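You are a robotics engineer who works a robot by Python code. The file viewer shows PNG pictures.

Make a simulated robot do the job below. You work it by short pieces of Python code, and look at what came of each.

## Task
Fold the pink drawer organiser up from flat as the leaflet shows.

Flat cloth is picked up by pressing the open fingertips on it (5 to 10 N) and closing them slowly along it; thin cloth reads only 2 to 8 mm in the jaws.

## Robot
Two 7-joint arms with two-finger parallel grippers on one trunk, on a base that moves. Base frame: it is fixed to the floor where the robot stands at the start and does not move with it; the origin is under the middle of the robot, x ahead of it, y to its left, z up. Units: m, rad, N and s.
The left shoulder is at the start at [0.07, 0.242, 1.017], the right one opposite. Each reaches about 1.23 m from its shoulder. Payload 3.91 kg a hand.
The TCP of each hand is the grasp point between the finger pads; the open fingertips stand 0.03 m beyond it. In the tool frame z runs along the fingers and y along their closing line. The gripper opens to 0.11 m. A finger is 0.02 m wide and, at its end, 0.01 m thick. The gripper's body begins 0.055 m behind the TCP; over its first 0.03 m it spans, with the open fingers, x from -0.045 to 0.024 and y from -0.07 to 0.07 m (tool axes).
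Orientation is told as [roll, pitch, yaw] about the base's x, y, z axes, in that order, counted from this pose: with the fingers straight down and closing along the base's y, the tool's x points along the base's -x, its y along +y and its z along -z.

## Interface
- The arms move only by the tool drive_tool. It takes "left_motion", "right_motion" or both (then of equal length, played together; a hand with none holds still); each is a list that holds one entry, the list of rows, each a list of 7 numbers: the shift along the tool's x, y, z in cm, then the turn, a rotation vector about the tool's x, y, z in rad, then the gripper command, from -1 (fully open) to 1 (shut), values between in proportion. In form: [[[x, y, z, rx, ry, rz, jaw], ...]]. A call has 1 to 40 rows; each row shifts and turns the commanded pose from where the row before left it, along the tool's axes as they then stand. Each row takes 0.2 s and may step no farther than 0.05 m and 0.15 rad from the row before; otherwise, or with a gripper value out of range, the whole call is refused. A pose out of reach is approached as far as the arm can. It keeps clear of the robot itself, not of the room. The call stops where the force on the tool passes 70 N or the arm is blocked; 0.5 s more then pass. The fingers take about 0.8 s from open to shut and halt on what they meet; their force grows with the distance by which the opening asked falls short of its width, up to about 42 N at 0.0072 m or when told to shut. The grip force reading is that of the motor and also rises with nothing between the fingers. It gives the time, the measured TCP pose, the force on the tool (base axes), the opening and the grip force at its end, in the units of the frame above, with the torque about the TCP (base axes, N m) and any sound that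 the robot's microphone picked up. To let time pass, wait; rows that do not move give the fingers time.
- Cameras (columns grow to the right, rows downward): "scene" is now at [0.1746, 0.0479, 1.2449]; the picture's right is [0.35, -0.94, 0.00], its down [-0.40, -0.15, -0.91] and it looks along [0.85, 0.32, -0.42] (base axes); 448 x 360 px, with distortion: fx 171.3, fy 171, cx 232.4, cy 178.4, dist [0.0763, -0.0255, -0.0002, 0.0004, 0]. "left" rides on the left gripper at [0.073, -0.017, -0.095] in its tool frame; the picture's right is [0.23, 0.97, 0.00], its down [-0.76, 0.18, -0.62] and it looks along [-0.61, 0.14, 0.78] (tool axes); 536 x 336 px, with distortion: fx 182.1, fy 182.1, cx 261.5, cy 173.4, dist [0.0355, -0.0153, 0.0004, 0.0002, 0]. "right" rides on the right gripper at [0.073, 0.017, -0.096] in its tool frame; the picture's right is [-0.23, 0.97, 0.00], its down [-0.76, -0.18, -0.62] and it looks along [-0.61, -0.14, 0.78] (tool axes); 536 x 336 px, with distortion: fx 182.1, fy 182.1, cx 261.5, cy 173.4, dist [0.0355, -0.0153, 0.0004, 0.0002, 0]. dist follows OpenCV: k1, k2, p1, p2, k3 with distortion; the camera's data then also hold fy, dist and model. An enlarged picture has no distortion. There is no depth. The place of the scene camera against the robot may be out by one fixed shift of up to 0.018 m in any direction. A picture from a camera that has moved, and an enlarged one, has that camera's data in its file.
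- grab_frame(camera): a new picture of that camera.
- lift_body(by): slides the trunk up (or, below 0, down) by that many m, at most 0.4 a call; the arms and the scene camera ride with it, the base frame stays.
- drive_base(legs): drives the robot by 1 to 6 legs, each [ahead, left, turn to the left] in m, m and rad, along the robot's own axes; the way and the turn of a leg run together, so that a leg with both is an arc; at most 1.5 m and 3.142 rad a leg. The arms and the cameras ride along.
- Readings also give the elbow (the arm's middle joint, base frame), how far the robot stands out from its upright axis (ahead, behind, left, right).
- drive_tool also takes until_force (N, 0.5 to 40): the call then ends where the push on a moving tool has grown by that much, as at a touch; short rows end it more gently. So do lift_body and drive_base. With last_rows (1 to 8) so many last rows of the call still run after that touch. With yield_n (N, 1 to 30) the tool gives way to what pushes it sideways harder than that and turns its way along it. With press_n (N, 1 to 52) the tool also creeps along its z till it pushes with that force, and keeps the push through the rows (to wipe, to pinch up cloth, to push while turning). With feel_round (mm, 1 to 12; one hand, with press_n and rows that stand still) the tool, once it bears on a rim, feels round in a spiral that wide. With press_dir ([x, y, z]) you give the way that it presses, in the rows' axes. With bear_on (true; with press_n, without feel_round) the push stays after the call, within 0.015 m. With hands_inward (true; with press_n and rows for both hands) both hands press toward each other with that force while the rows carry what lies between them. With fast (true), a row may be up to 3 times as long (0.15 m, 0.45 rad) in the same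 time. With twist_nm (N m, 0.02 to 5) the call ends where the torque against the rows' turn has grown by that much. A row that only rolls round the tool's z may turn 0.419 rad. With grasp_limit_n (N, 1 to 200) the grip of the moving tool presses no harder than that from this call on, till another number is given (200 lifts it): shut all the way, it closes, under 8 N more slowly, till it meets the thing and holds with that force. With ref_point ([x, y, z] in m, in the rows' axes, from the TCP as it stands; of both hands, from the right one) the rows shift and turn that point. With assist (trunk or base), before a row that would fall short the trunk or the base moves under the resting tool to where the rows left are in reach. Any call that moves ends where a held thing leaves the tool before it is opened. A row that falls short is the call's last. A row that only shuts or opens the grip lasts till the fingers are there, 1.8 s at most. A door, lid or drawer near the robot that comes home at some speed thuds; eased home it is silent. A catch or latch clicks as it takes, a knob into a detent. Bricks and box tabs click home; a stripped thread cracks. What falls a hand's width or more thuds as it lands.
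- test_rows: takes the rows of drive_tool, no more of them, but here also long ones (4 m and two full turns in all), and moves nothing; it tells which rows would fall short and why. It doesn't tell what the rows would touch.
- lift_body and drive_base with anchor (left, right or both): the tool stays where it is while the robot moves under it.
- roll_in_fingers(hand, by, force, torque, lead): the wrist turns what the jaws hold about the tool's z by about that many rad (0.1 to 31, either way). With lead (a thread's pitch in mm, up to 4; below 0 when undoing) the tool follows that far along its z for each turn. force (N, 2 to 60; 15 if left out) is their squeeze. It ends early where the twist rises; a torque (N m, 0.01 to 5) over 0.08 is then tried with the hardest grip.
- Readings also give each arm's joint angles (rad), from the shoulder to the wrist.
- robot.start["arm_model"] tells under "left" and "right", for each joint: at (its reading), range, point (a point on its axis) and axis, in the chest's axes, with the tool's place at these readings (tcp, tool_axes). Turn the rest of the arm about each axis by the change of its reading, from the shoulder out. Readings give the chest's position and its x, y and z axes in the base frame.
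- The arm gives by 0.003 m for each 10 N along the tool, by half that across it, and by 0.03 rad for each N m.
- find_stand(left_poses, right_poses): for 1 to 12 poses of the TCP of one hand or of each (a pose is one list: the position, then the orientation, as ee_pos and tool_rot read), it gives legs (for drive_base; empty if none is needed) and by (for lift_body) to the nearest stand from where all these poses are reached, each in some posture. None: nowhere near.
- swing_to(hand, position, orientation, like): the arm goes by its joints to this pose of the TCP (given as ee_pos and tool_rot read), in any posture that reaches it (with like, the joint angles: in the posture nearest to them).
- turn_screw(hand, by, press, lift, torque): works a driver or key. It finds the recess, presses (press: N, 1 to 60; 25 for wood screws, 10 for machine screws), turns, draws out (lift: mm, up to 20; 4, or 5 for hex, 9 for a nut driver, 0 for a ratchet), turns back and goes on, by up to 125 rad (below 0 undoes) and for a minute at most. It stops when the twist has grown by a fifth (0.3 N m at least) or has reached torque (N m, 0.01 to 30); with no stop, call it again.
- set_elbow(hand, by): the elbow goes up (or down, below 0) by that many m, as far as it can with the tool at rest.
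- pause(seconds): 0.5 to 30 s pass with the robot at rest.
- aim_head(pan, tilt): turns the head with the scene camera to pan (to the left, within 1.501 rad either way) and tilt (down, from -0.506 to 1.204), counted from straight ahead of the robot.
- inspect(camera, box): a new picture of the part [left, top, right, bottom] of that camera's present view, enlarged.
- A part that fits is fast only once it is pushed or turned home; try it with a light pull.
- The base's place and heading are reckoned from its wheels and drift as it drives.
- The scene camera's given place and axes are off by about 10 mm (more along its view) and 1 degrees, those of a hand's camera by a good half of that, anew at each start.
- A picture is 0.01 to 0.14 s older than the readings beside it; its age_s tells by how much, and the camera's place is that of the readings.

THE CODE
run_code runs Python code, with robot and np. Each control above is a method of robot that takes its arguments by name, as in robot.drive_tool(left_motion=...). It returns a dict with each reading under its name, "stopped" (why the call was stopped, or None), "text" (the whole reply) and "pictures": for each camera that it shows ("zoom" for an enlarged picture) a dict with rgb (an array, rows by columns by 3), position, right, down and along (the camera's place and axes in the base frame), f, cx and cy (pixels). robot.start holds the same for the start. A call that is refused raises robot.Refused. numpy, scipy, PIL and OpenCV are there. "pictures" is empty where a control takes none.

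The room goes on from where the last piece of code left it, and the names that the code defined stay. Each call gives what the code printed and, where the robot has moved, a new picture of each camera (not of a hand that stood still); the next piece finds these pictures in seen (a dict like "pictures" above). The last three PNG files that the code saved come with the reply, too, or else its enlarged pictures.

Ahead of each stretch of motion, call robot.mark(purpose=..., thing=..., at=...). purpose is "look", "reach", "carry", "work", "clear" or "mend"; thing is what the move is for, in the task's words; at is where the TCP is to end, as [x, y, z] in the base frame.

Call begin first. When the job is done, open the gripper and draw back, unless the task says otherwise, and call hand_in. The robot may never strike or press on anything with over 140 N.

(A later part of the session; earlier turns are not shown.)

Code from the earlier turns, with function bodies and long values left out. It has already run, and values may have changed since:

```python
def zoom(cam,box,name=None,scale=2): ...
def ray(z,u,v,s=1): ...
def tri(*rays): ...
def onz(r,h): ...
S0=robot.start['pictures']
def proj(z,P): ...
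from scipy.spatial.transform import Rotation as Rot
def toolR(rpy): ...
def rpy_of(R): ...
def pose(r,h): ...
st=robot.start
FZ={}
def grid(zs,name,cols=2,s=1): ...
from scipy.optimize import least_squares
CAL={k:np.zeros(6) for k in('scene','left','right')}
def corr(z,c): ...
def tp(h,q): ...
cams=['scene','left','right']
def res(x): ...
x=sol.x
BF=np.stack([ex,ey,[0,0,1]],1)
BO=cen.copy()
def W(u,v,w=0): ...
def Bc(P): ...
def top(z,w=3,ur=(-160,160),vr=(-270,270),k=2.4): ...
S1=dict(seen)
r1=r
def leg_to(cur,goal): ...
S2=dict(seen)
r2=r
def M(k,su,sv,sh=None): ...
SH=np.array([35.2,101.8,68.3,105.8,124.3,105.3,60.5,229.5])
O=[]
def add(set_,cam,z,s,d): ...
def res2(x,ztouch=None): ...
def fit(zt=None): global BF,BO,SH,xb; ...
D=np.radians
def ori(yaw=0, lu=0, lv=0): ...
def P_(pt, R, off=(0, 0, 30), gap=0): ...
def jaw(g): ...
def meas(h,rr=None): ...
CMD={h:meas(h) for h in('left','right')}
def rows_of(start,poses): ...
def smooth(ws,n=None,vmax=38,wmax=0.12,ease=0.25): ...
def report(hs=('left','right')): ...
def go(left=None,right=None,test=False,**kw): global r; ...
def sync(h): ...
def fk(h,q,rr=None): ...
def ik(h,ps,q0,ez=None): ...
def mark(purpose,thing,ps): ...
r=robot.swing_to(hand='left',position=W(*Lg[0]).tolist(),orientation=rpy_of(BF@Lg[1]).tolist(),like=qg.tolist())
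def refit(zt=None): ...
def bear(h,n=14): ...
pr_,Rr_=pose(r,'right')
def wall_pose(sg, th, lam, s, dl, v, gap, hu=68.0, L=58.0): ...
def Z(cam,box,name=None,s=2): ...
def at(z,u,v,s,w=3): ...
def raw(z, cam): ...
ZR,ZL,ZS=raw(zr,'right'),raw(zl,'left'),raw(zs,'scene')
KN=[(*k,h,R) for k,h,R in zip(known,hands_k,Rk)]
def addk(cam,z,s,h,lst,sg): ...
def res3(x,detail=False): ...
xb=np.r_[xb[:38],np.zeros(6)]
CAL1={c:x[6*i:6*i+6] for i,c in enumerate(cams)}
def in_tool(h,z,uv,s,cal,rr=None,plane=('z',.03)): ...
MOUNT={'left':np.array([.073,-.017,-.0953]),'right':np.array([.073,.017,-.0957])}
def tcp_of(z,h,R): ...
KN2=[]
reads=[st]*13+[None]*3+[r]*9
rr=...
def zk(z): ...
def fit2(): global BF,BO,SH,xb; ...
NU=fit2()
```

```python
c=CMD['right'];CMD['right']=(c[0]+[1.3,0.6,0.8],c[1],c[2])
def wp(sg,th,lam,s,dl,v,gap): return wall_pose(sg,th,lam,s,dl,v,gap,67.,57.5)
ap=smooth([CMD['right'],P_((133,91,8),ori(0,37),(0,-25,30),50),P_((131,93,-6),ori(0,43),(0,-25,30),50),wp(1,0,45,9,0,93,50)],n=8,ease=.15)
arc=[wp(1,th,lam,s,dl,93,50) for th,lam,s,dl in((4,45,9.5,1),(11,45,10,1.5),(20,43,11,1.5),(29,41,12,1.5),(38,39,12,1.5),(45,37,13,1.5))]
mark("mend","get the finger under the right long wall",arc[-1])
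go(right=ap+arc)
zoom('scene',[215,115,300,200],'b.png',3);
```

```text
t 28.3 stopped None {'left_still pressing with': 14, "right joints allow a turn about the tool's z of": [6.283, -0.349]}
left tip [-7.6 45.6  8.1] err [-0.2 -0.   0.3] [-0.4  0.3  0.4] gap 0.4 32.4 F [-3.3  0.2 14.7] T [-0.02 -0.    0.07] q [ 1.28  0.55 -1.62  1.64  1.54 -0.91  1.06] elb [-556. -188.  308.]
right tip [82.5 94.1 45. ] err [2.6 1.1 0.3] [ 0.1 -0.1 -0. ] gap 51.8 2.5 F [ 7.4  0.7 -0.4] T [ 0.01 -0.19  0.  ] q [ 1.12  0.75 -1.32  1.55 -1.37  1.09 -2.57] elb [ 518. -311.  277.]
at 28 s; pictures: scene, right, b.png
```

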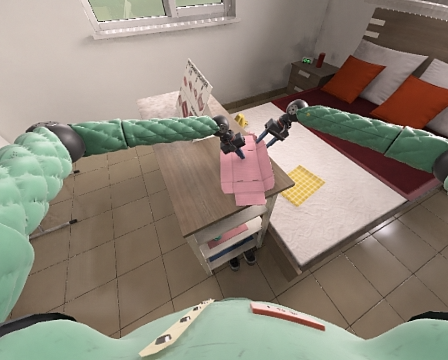

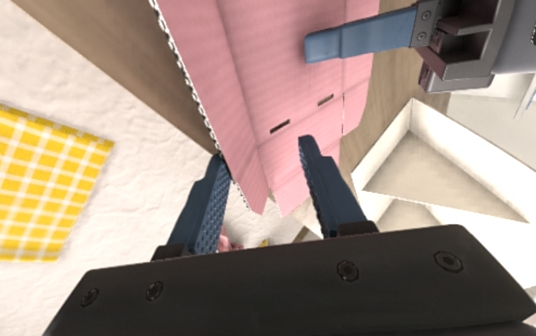

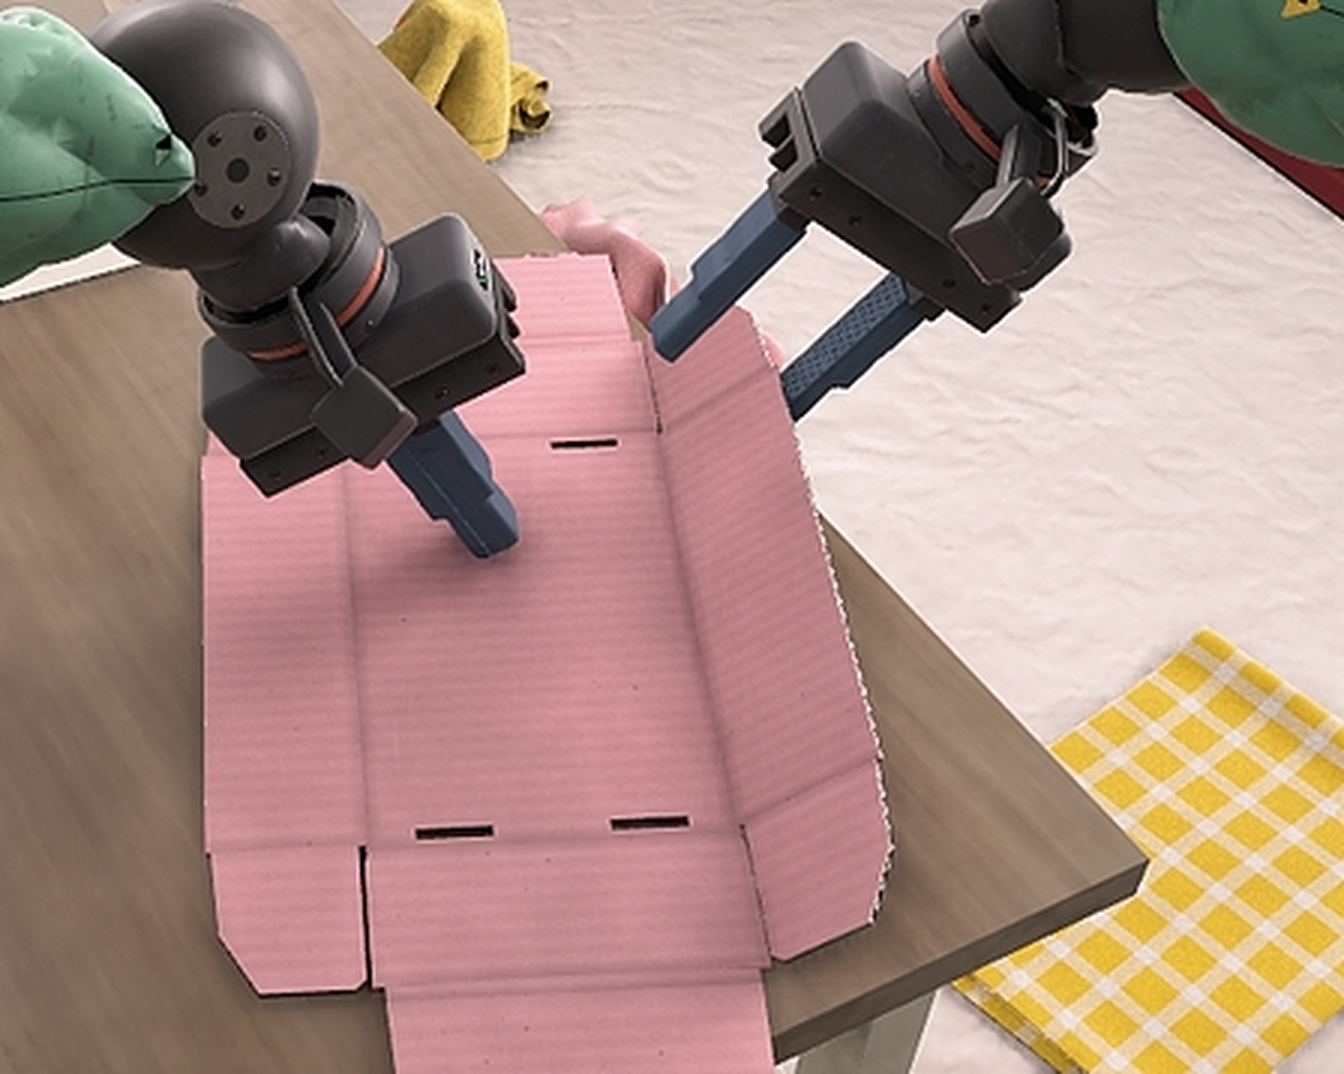

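```python
arc=[wp(1,th,lam,12,0,93,g) for th,lam,g in((51,36,50),(59,35,48),(68,34,46),(77,33,44),(86,32,42),(95,31,40),(103,30,40),(109,30,40),(113,30,40))]
mark("work","fold up the right long wall",arc[-1])
bear('left',24)
go(right=arc+[arc[-1]]*2)
zs=Z('scene',[215,115,300,200],'b.png',3);zr=Z('right',[120,0,400,220],'a.png')
```

```text
t 28.9 stopped None {'left_mean force': [-4.4, -0.01, 18.86], 'left_still pressing with': 24, 'right_mean force': [6.14, -0.79, -1.41], "left joints allow a turn about the tool's z of": [4.014, -1.92]}
left tip [-7.9 44.5  7.1] err [-0.4 -1.2 -1.1] [ 0.1 -0.2 -0. ] gap 0.4 32.6 F [-2.7 -0.3 21.4] T [ 0.   -0.09  0.05] q [ 1.27  0.55 -1.62  1.64  1.54 -0.9   1.06] elb [-555. -189.  307.]
right tip [82.3 94.1 44.4] err [ 2.3  0.9 -0.2] [ 0.2 -0.3 -0.2] gap 51.6 2.4 F [ 5.5 -0.1 -0.6] T [-0.05 -0.15  0.03] q [ 1.13  0.75 -1.32  1.54 -1.37  1.09 -2.56] elb [ 516. -310.  276.]
t 31.3 stopped None {'left_mean force': [-4.2, -0.87, 22.15], 'left_still pressing with': 24, 'right_mean force': [3.92, -1.78, 1.91], "right joints allow a turn about the tool's z of": [5.411, -0.524]}
left tip [-8.  44.5  6.9] err [-0.   0.1 -0.2] [-0.1 -0.   0. ] gap 0.4 32.7 F [-4.9 -1.9 22.3] T [-0.04 -0.05 -0.05] q [ 1.27  0.55 -1.62  1.63  1.54 -0.91  1.06] elb [-554. -191.  306.]
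right tip [35.3 93.3 54.3] err [1.9 0.3 0.4] [-0.2 -0.3 -0.2] gap 39.8 1.5 F [3.7 0.1 0.5] T [-0.02 -0.16 -0.01] q [ 1.19  0.67 -1.38  1.57 -1.49  1.14 -2.4 ] elb [ 483. -278.  291.]
at 31 s; pictures: scene, right, b.png, a.png
```

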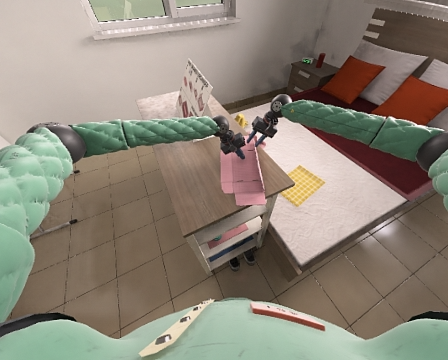

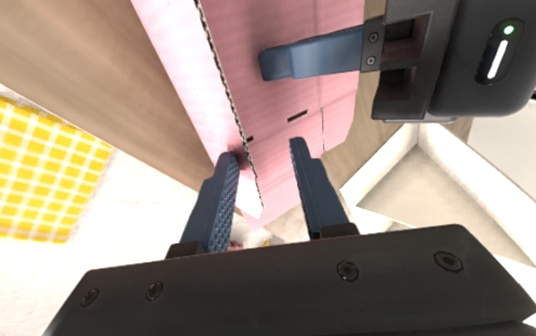

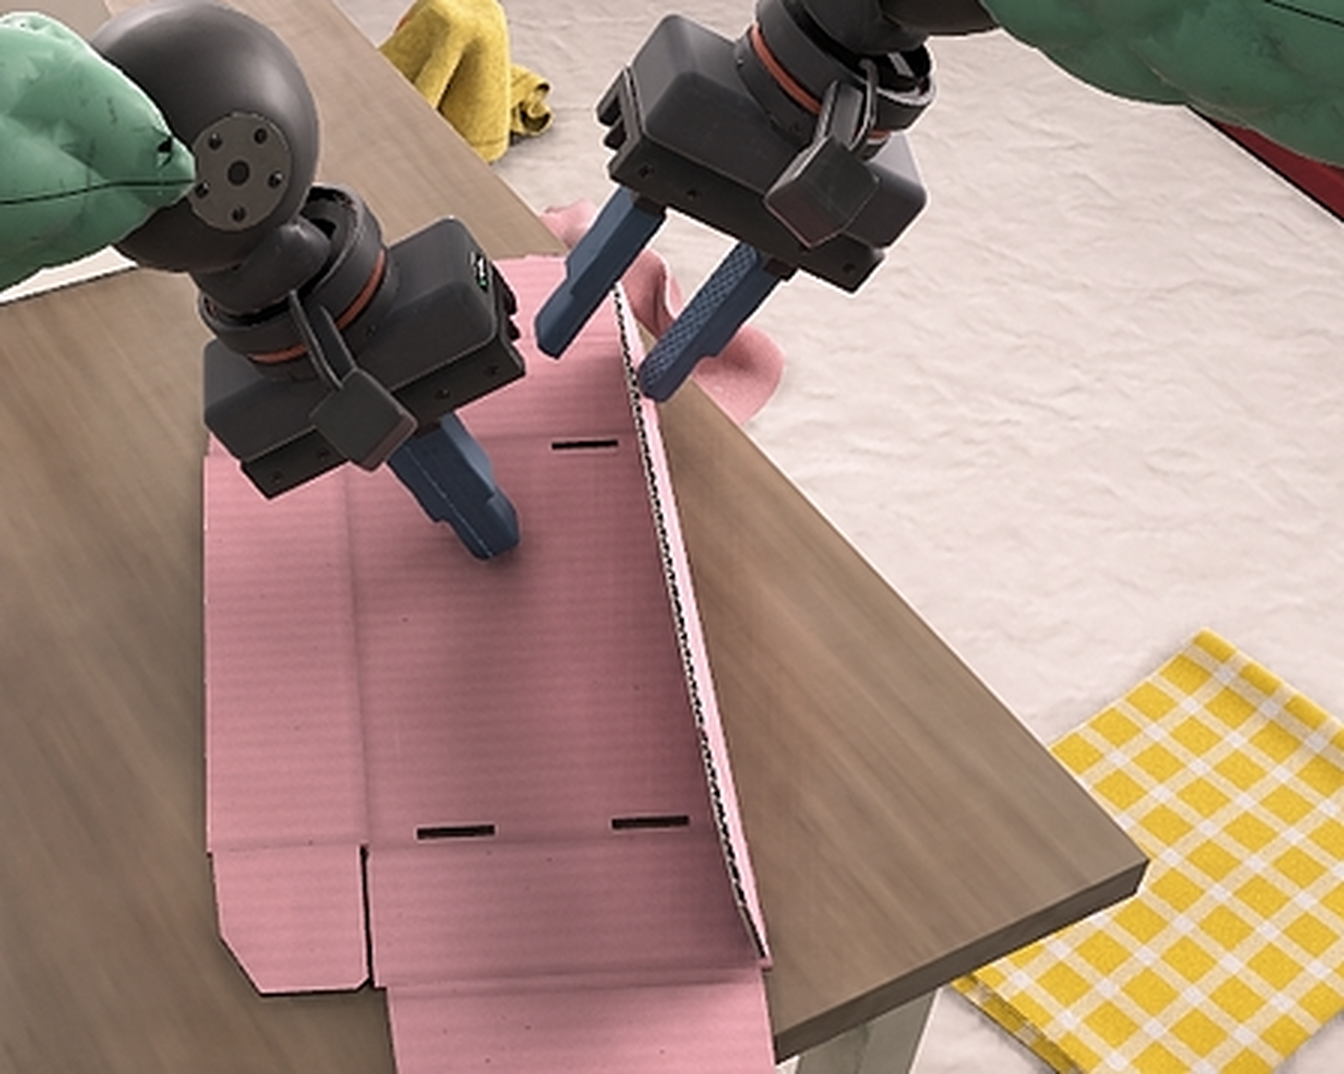

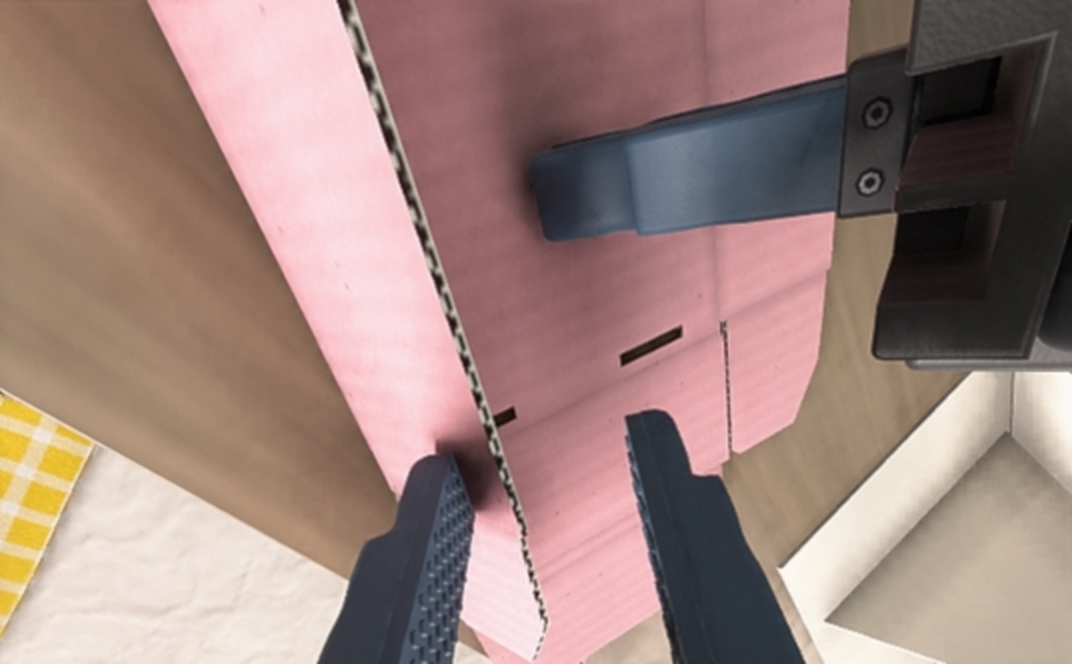

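```python
def wall_ang(z,u,v,s,sg,hu=67.,L=57.5):
    p,d=ray(z,u,v,s);p=Bc(p);d=BF.T@d;o=np.array([p[0]-sg*hu,p[2]-1.5]);e=d[[0,2]]
    t=np.roots([e@e,2*o@e,o@o-L*L]).real.min();q=o+t*e
    return round(float(np.degrees(np.arctan2(q[1],sg*q[0]))),1),round(float(p[1]+t*d[1]))
print(wall_ang(zr,348,8,2,1),wall_ang(zr,492,432,2,1),wall_ang(zs,680,620,3,1))
arc=[wp(1,th,30,12,0,93,40) for th in(107,98,90,86)]
mark("clear","right long wall",arc[-1])
go(right=arc+[arc[-1]]*2)
zs=Z('scene',[215,115,300,200],'b.png',3);zr=Z('right',[120,0,400,220],'a.png')
```

```text
(113.0, 9) (113.8, 80) (109.5, -52)
t 32.6 stopped None {'left_mean force': [-3.84, -1.55, 22.66], 'left_still pressing with': 24, 'right_mean force': [2.05, 0.84, -0.47], "right joints allow a turn about the tool's z of": [5.411, -0.524]}
left tip [-8.  44.5  6.9] err [-0.   0.1 -0.2] [-0.1 -0.   0. ] gap 0.4 32.3 F [-3.7 -1.4 23.1] T [-0.05 -0.06 -0.04] q [ 1.27  0.55 -1.62  1.63  1.54 -0.91  1.06] elb [-554. -191.  306.]
right tip [54.9 93.7 55.6] err [ 0.5  0.7 -1.2] [-0.1 -0.1 -0.2] gap 39.8 1.1 F [ 1.5  1.8 -0.9] T [ 0.   -0.09  0.02] q [ 1.19  0.7  -1.38  1.57 -1.48  1.15 -2.43] elb [ 499. -285.  292.]
at 33 s; pictures: scene, right, b.png, a.png
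```

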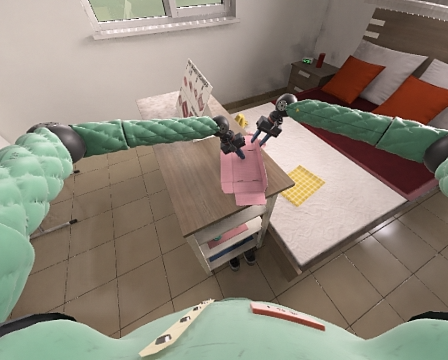

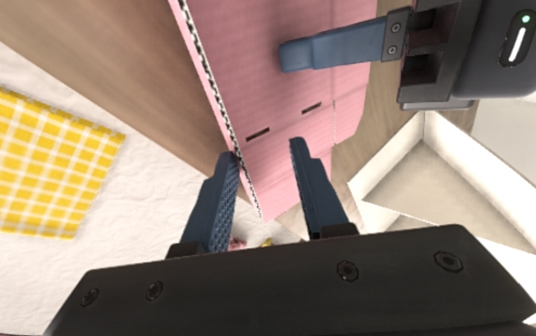

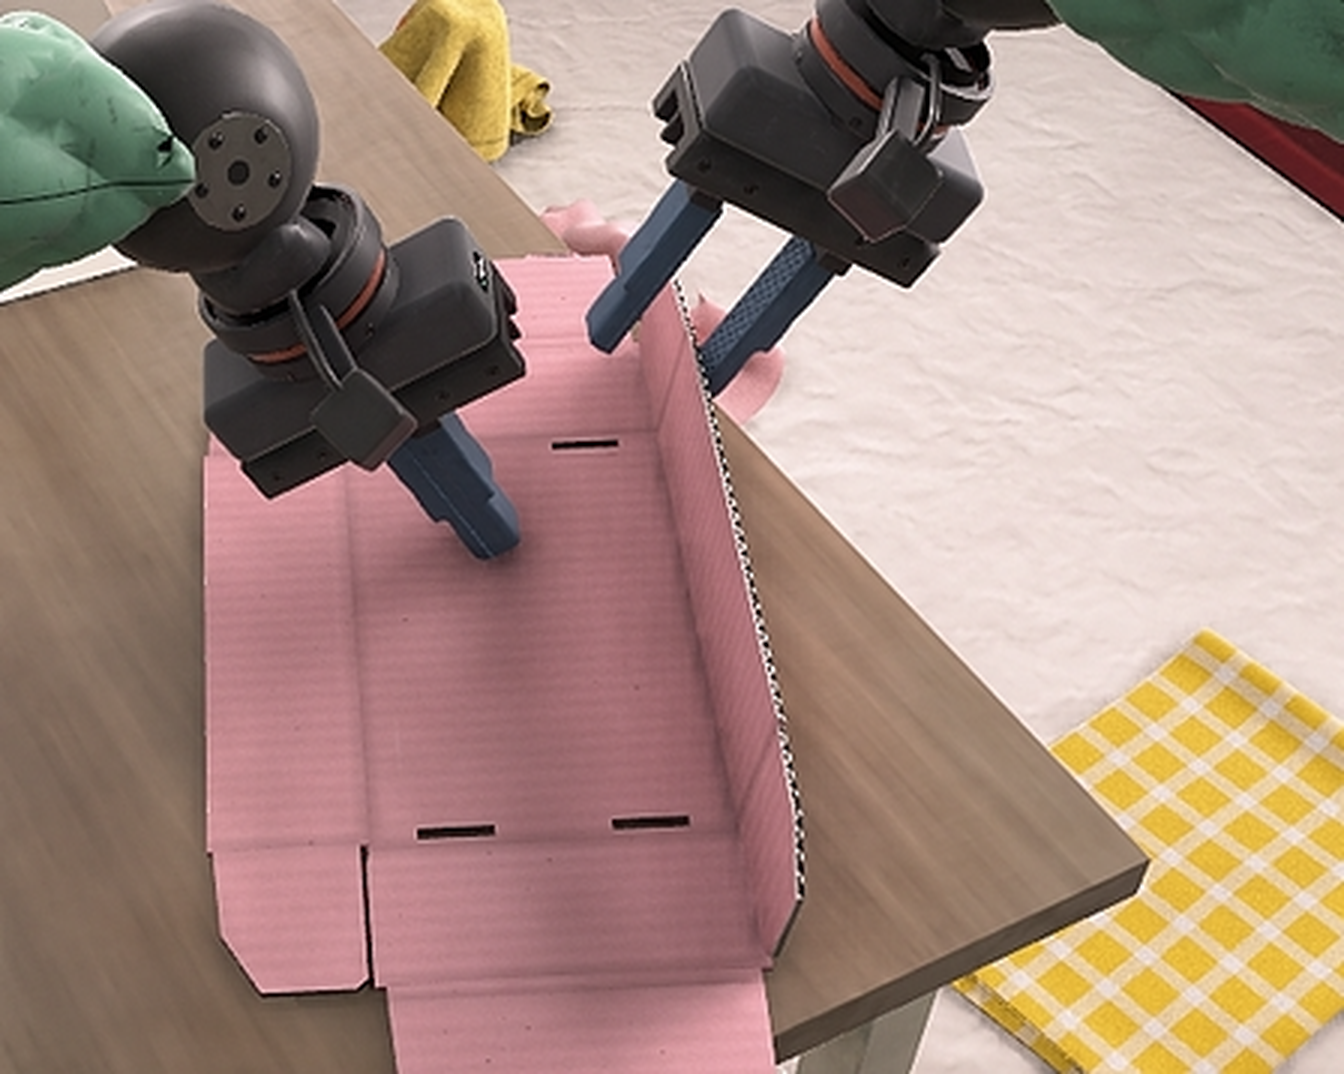

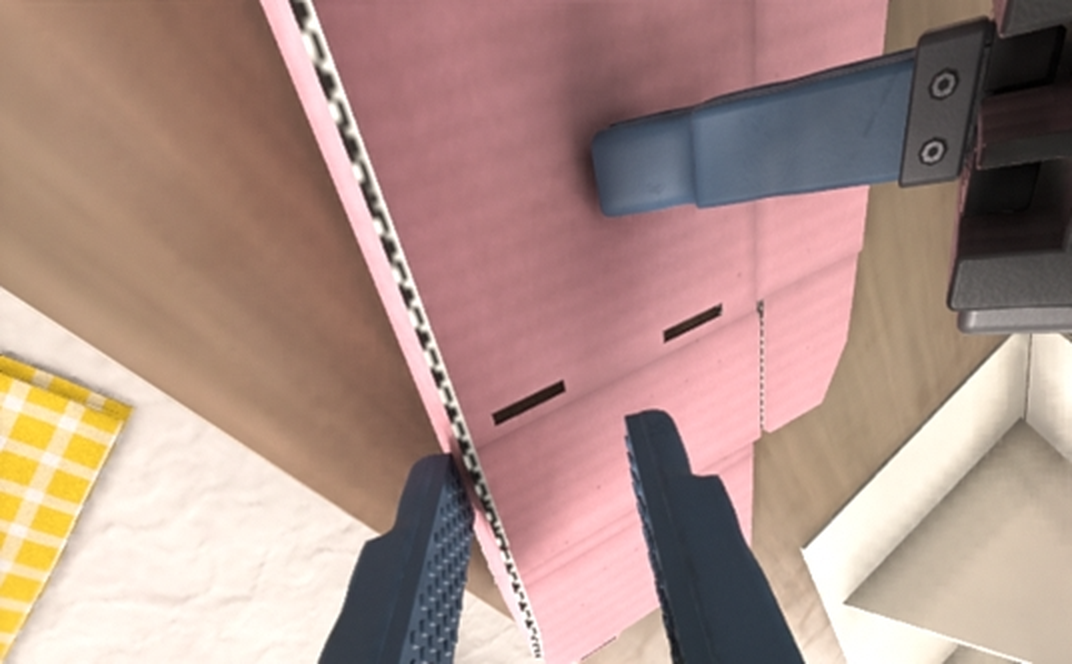

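```python
print(wall_ang(zr,303,10,2,1),wall_ang(zr,455,420,2,1),wall_ang(zs,760,620,3,1))
def wf(sg,th,lam,rad,v,gap,hu=67.):
    R=ori(0,sg*lam);t=D(th);e=np.array([sg*np.cos(t),0,np.sin(t)]);n=np.array([sg*np.sin(t),0,-np.cos(t)])
    back=min(0,(R@[0,-sg*10,0])@n)
    return P_(np.array([sg*hu,v,1.5])+(1.5-back)*n+rad*e,R,(0,-sg*gap/2,30),gap)
arc=[wf(1,th,lam,45.5,93,40) for th,lam in((92,31),(102,33),(113,36),(124,39),(133,41),(139,42),(142,42))]
mark("work","set the crease of the right long wall",arc[-1])
go(right=arc+[arc[-1]]*4)
za=Z('right',[120,0,400,220],'c.png')
arc=[wf(1,th,lam,45.5,93,40) for th,lam in((137,41),(127,39),(114,36),(101,33),(91,31),(86,30))]
mark("clear","right long wall",arc[-1])
go(right=arc+[arc[-1]]*3)
zs=Z('scene',[215,115,300,200],'b.png',3);zr=Z('right',[120,0,400,220],'a.png')
```

```text
(84.4, 10) (84.6, 72) (81.7, -57)
t 34.9 stopped None {'left_mean force': [-5.17, -0.91, 24.17], 'left_still pressing with': 24, 'right_mean force': [4.41, -2.47, 5.65], "right joints allow a turn about the tool's z of": [6.283, -0.349]}
left tip [-7.9 44.6  6.7] err [ 0.1  0.1 -0.4] [0. 0. 0.] gap 0.4 32.3 F [-4.9 -3.1 24.8] T [-0.04 -0.08  0.01] q [ 1.27  0.55 -1.62  1.63  1.54 -0.91  1.05] elb [-555. -189.  305.]
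right tip [18.8 92.7 47.2] err [ 1.1 -0.2  2.7] [-0.2 -0.2 -0. ] gap 39.4 0.1 F [ 4.1 -1.4  5.2] T [-0.05 -0.16  0.02] q [ 1.1   0.68 -1.31  1.54 -1.35  1.03 -2.54] elb [ 489. -294.  259.]
t 36.8 stopped None {'left_mean force': [-4.17, -1.31, 24.09], 'left_still pressing with': 24, 'right_mean force': [0.91, -0.23, -0.15], "right joints allow a turn about the tool's z of": [5.411, -0.524]}
left tip [-7.8 44.6  6.7] err [ 0.1  0.2 -0.4] [-0.1 -0.1 -0.1] gap 0.4 32.2 F [-4.9 -1.  24. ] T [-0.04 -0.07  0.  ] q [ 1.27  0.55 -1.62  1.63  1.54 -0.91  1.05] elb [-556. -189.  306.]
right tip [54.2 92.7 56.6] err [-0.1 -0.3 -0.2] [-0.1  0.  -0.1] gap 39.5 0.3 F [0.9 0.5 0.4] T [ 0.01 -0.03  0.02] q [ 1.19  0.7  -1.38  1.57 -1.47  1.14 -2.43] elb [ 497. -286.  294.]
at 37 s; pictures: scene, c.png, b.png, a.png
```

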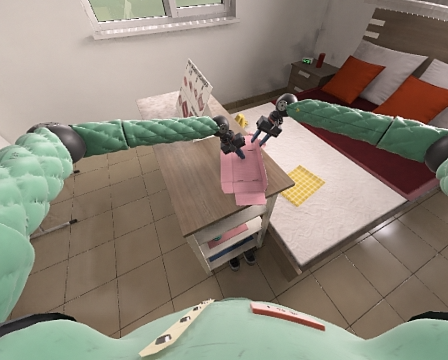

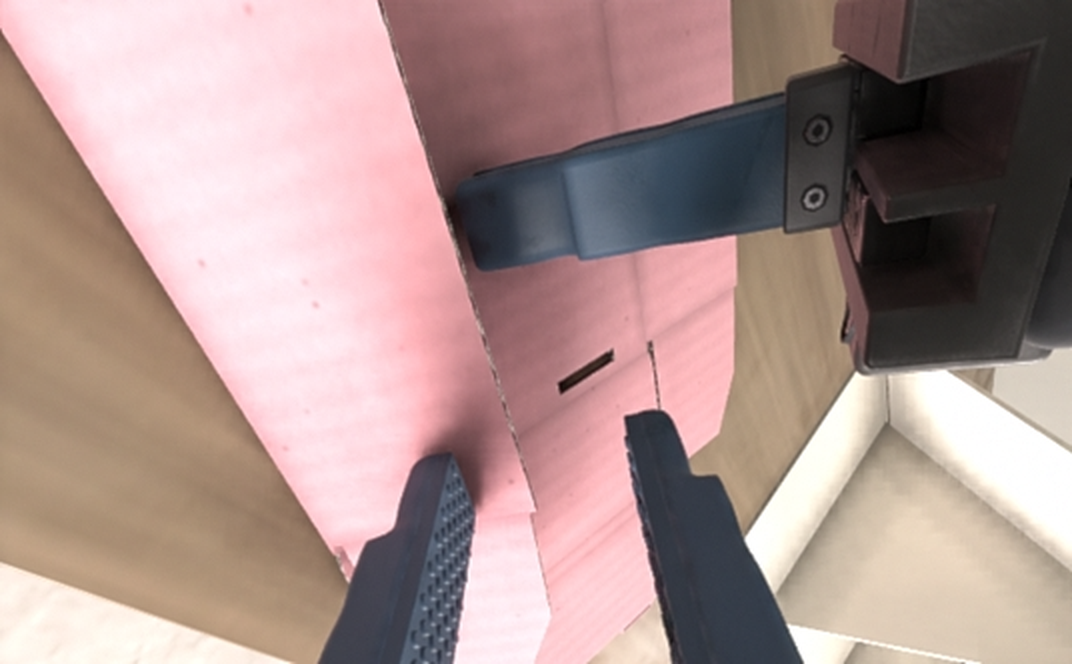

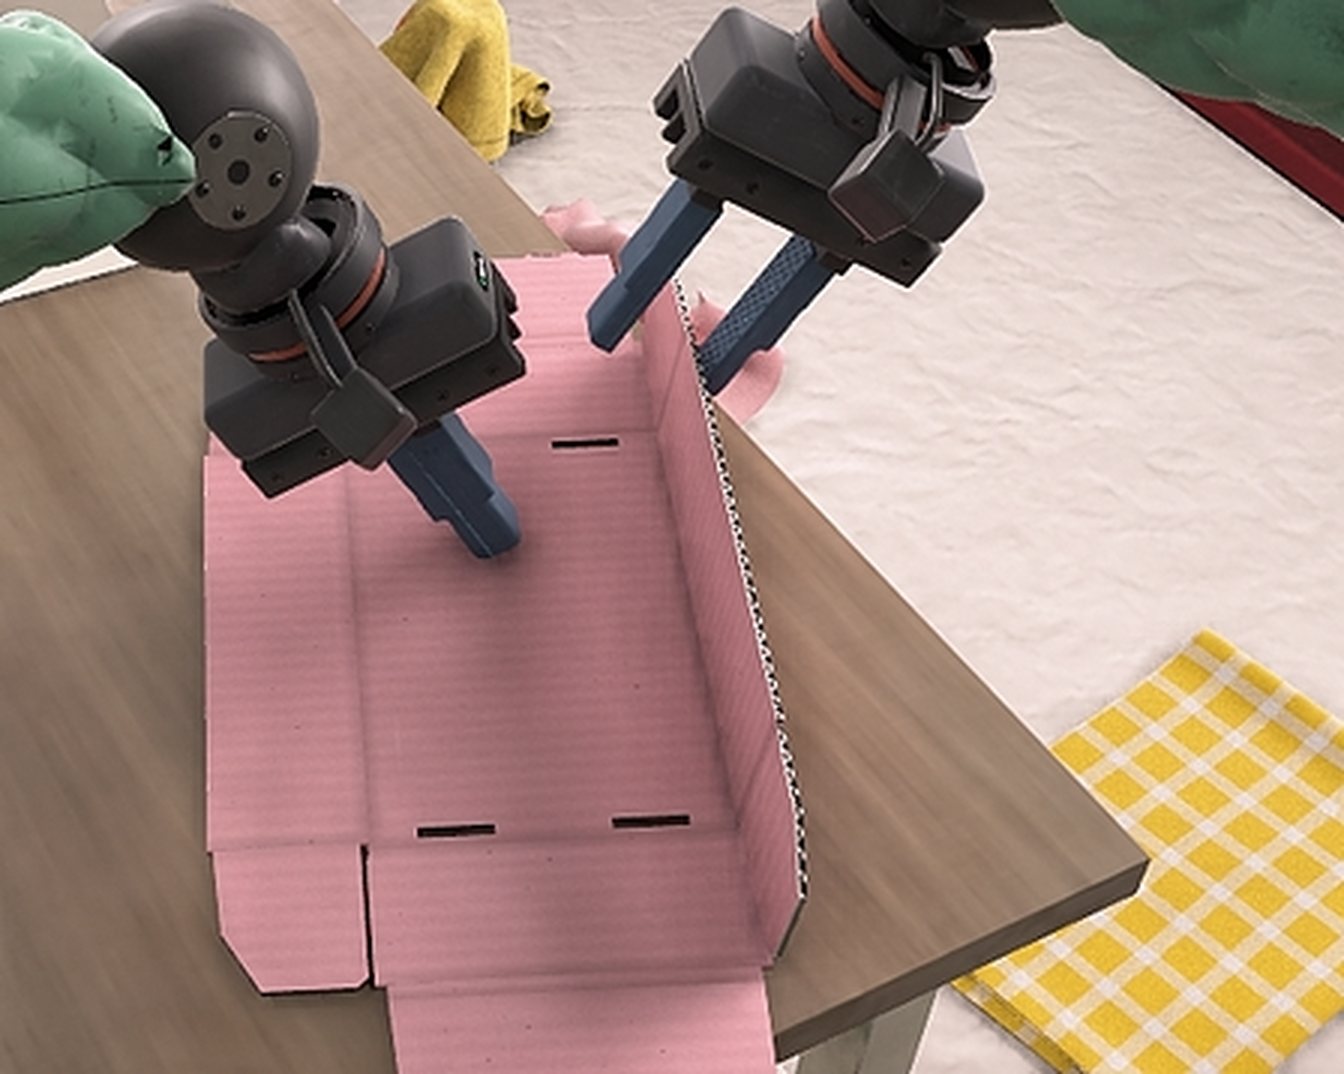

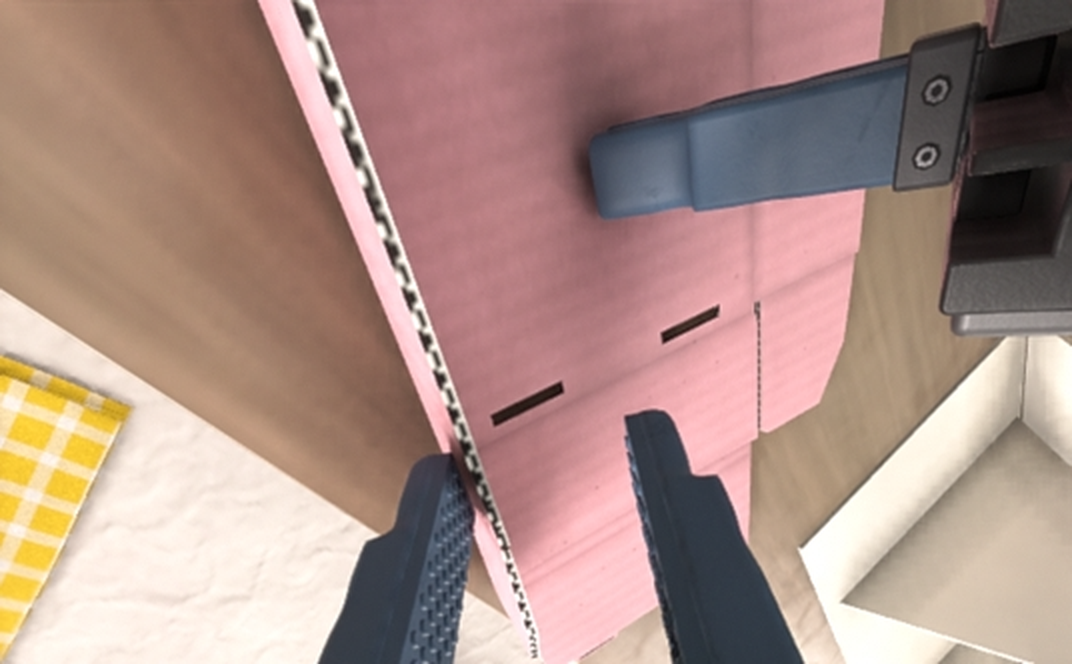

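```python
print(wall_ang(za,380,5,2,1),wall_ang(za,530,490,2,1))
arc=[wf(1,th,lam,45.5,93,40) for th,lam in((92,31),(103,33),(116,36),(129,39),(139,41),(145,42),(148,42))]
mark("work","set the crease of the right long wall",wf(1,166,42,45.5,93,40))
go(right=arc+[arc[-1]]*3)
za=Z('right',[120,0,400,220],'c.png')
```

```text
(148.8, 8) (148.5, 107)
t 38.9 stopped None {'left_mean force': [-4.98, -0.69, 24.17], 'left_still pressing with': 24, 'right_mean force': [5.87, -3.24, 8.94], "right joints allow a turn about the tool's z of": [6.283, -0.349]}
left tip [-7.7 44.6  6.8] err [ 0.2  0.1 -0.3] [ 0.  -0.1 -0. ] gap 0.4 32.3 F [-3.9 -0.7 25.2] T [-0.05 -0.03 -0.02] q [ 1.27  0.55 -1.62  1.63  1.54 -0.91  1.05] elb [-553. -187.  306.]
right tip [15.8 94.5 45.5] err [0.3 1.5 4. ] [-0.1 -0.5  0.1] gap 39.1 0.0 F [ 6.7 -2.6  8. ] T [-0.1  -0.22  0.03] q [ 1.1   0.68 -1.3   1.53 -1.36  1.04 -2.54] elb [ 488. -294.  256.]
at 39 s; pictures: scene, right, c.png
```

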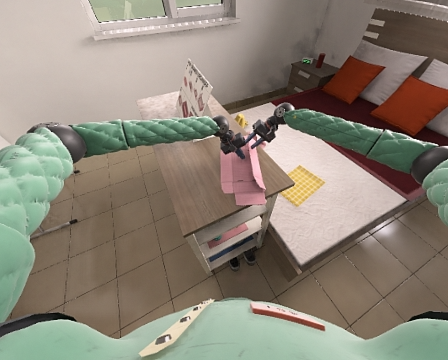

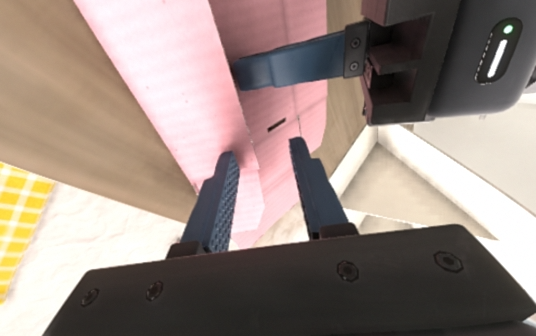

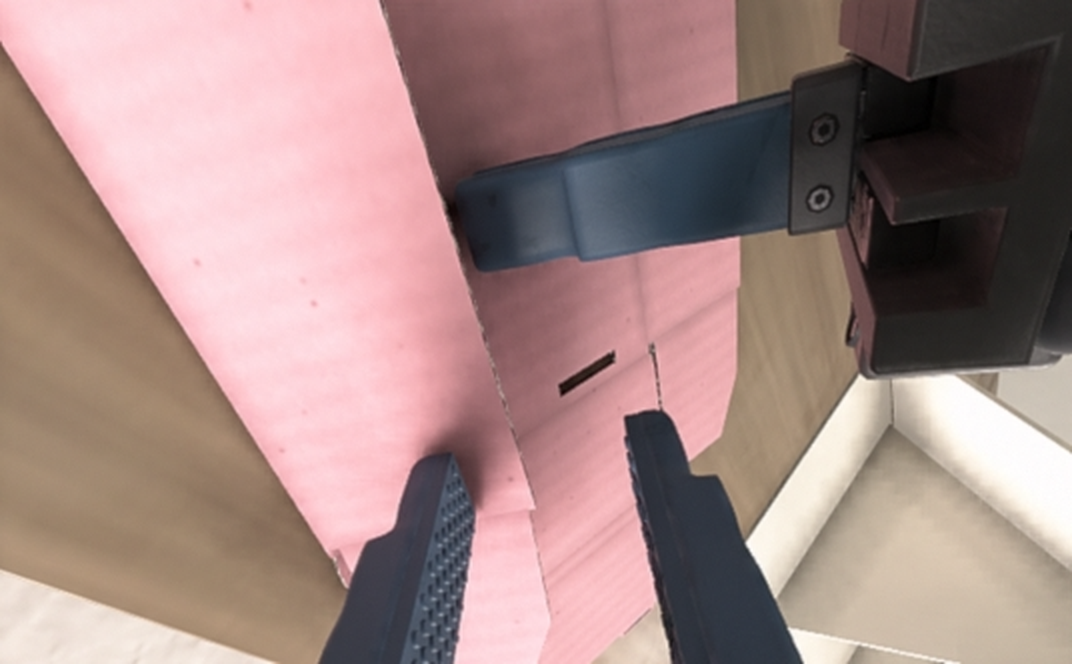

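```python
arc=[wf(1,th,lam,45.5,93,40) for th,lam in((141,42),(134,41))]
go(right=arc)
for i in range(3):
    r=robot.pause(seconds=1.5);print((BF.T@r['right_mean force']).round(2),r['right_torque'])
zs=Z('scene',[215,115,300,200],'b.png',3);zl=Z('left',[60,40,320,200],'a.png')
```

```text
t 40.0 stopped None {'left_still pressing with': 24, "right joints allow a turn about the tool's z of": [6.283, -0.349]}
left tip [-7.8 44.6  6.7] err [ 0.1  0.2 -0.4] [-0.1 -0.1 -0.1] gap 0.4 32.0 F [-4.3 -1.9 24.7] T [-0.06 -0.08  0.04] q [ 1.27  0.55 -1.62  1.63  1.54 -0.91  1.05] elb [-553. -188.  305.]
right tip [20.6 91.7 50.3] err [-0.8 -1.3  1.8] [-0.1  0.1 -0.1] gap 39.1 0.9 F [2.5 1.4 1.2] T [ 0.03 -0.06  0.01] q [ 1.1   0.68 -1.3   1.54 -1.36  1.05 -2.53] elb [ 489. -295.  257.]
[1.58 0.76 2.82] [0.02, -0.04, 0.02]
[1.69 0.58 2.88] [0.0, -0.04, 0.03]
[1.44 0.73 2.81] [-0.01, -0.04, -0.01]
at 44 s; pictures: scene, right, b.png, a.png
```

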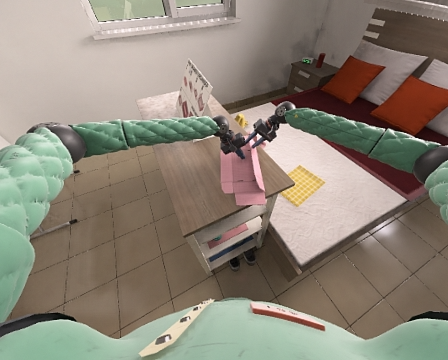

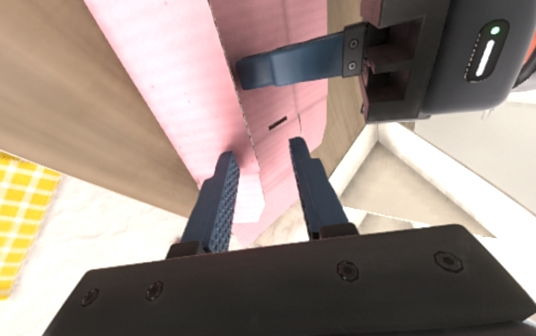

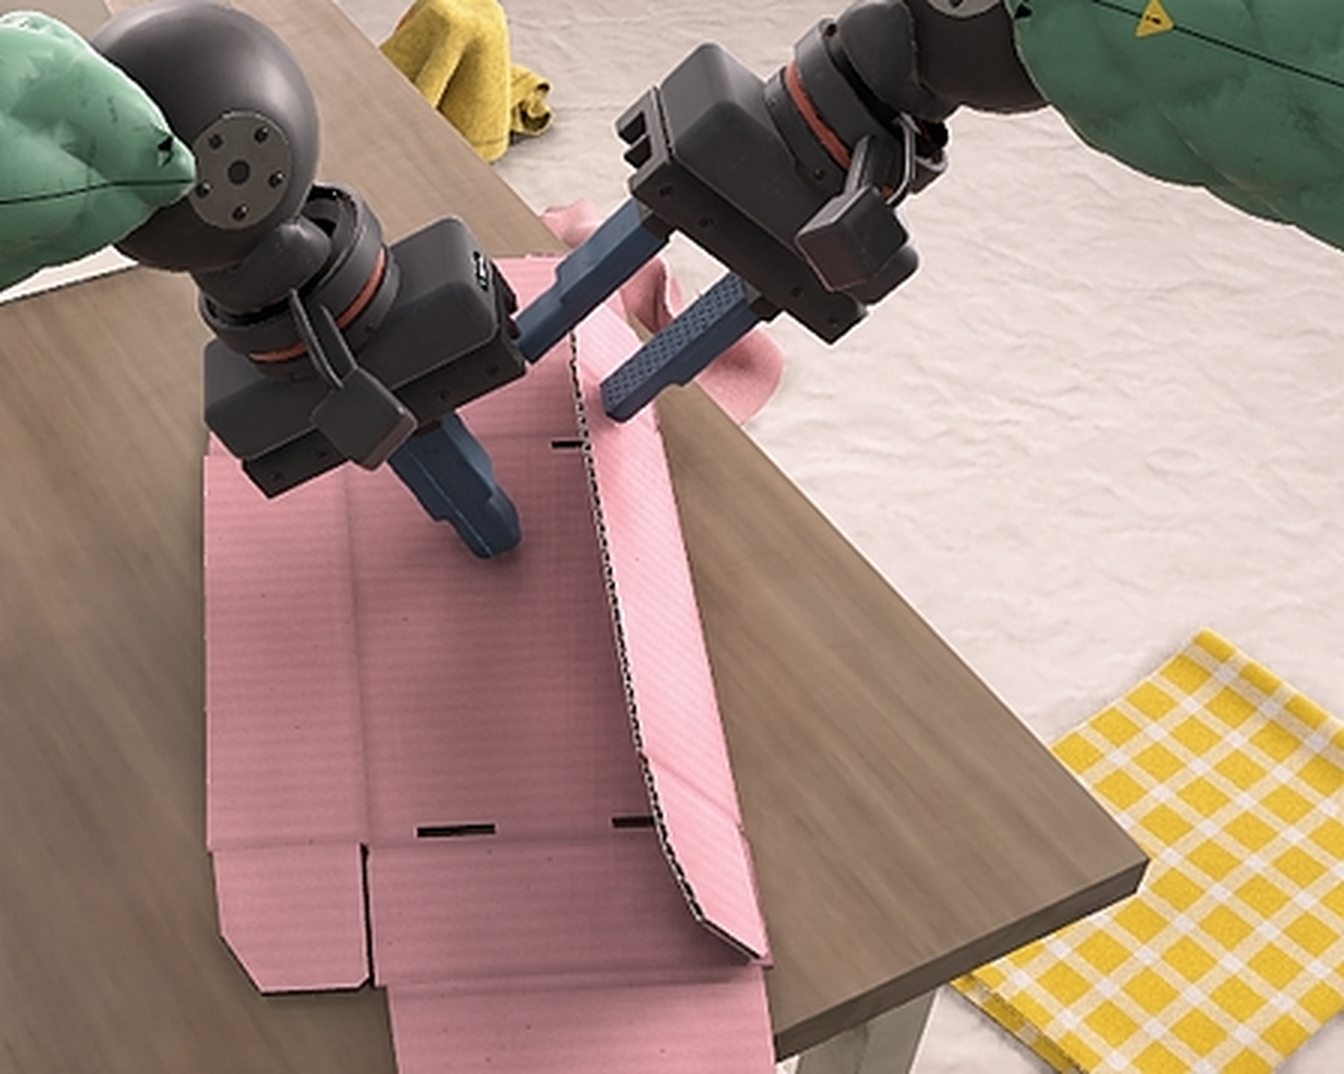

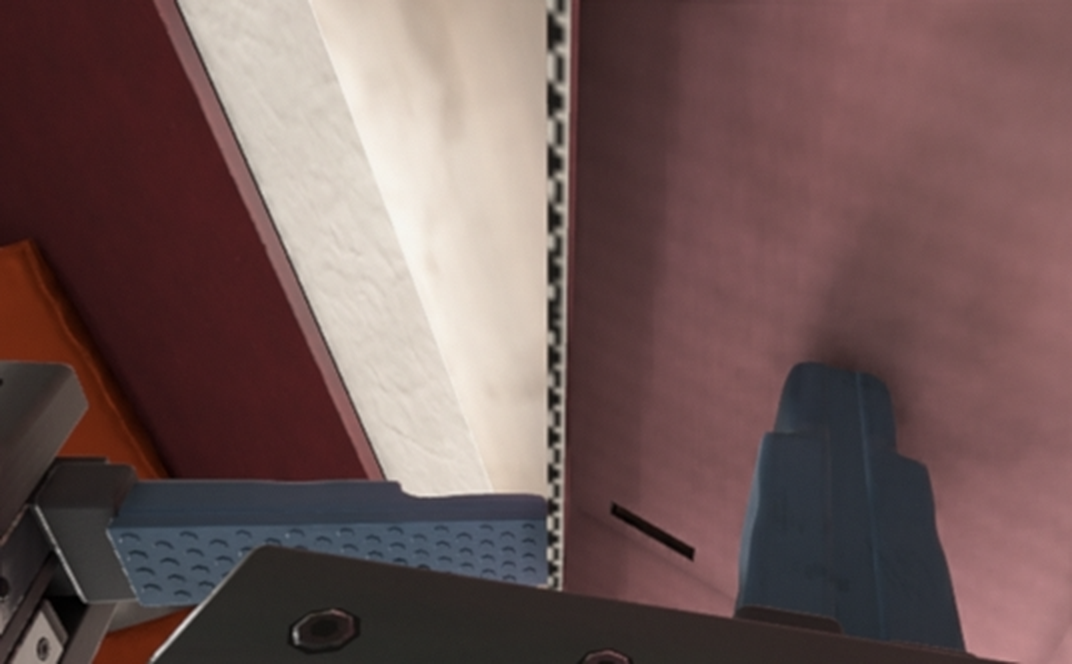

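```python
def parts(h,g):
    s=-1 if h=='left' else 1;B=[]
    for k in(1,-1):
        for hx,t,z0,z1 in((10,10,8,30),(10,13,-45,8),(13,16,-70,-45)):
            B.append((np.array([0,k*(g/2+t/2),(z0+z1)/2]),np.array([hx,t/2,(z1-z0)/2]),0))
    B+=[(np.array([-10.5,0,-65]),np.array([34.5,62,10]),0),(np.array([-10,0,-88.5]),np.array([32,61,9.5]),4),
        (np.array([0,0,-125]),np.array([20,20,5]),18),(np.array([0,0,-190]),np.zeros(3),48),(np.array([83,s*19,-108]),np.zeros(3),26),(np.array([55,s*12,-120]),np.array([20,3,3]),8)]
    return B
GR=np.stack(np.meshgrid(*[np.linspace(-1,1,7)]*3),-1).reshape(-1,3);GR=GR[np.abs(GR).max(1)>.99]
def sdf(h,ps,X):
    Y=(X-ps[0])@ps[1];d=np.full(len(X),1e9)
    for c,hs,rad in parts(h,ps[2]):
        q=np.abs(Y-c)-hs;d=np.minimum(d,np.linalg.norm(np.maximum(q,0),axis=1)+np.minimum(q.max(1),0)-rad)
    return d
def clear(L,R_):
    o=1e9
    for h,ps,h2,ps2 in(('left',L,'right',R_),('right',R_,'left',L)):
        for c,hs,rad in parts(h,ps[2]): o=min(o,sdf(h2,ps2,ps[0]+(c+GR*hs)@ps[1].T).min()-rad)
    return round(float(o))
arc=[wf(1,th,lam,rad,93,40) for th,lam,rad in((128,40,45.5),(116,37,45.5),(103,34,45.5),(90,30,46),(79,27,47),(70,26,50),(65,26,56),(66,26,63))]
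mark("clear","right long wall",arc[-1])
go(right=arc)
zs=Z('scene',[215,115,300,200],'b.png',3);zr=Z('right',[120,0,400,220],'a.png')
HOLD_R=ori(0,26);Rh=P_((13,62,3),HOLD_R,(0,-10,30),0)
print([clear(wf(-1,th,lam,45.5,8,36),Rh) for th,lam in((60,25),(90,30),(110,36),(125,41),(136,44))])
```

```text
t 46.9 stopped None {'left_still pressing with': 24, "right joints allow a turn about the tool's z of": [5.411, -0.524]}
left tip [-7.6 44.7  6.7] err [ 0.3  0.2 -0.4] [ 0.  -0.1 -0.1] gap 0.4 32.8 F [-4.2 -1.7 24.9] T [-0.06 -0.07 -0.01] q [ 1.27  0.55 -1.62  1.63  1.54 -0.9   1.05] elb [-553. -190.  302.]
right tip [75.7 94.  68.8] err [-0.3  1.   1.6] [-0.1  0.  -0.1] gap 39.0 0.1 F [ 0.3 -0.7 -0.2] T [-0.01 -0.01  0.01] q [ 1.23  0.72 -1.4   1.58 -1.5   1.19 -2.41] elb [ 506. -286.  311.]
[51, 36, 29, 27, 28]
at 47 s; pictures: scene, right, b.png, a.png
```

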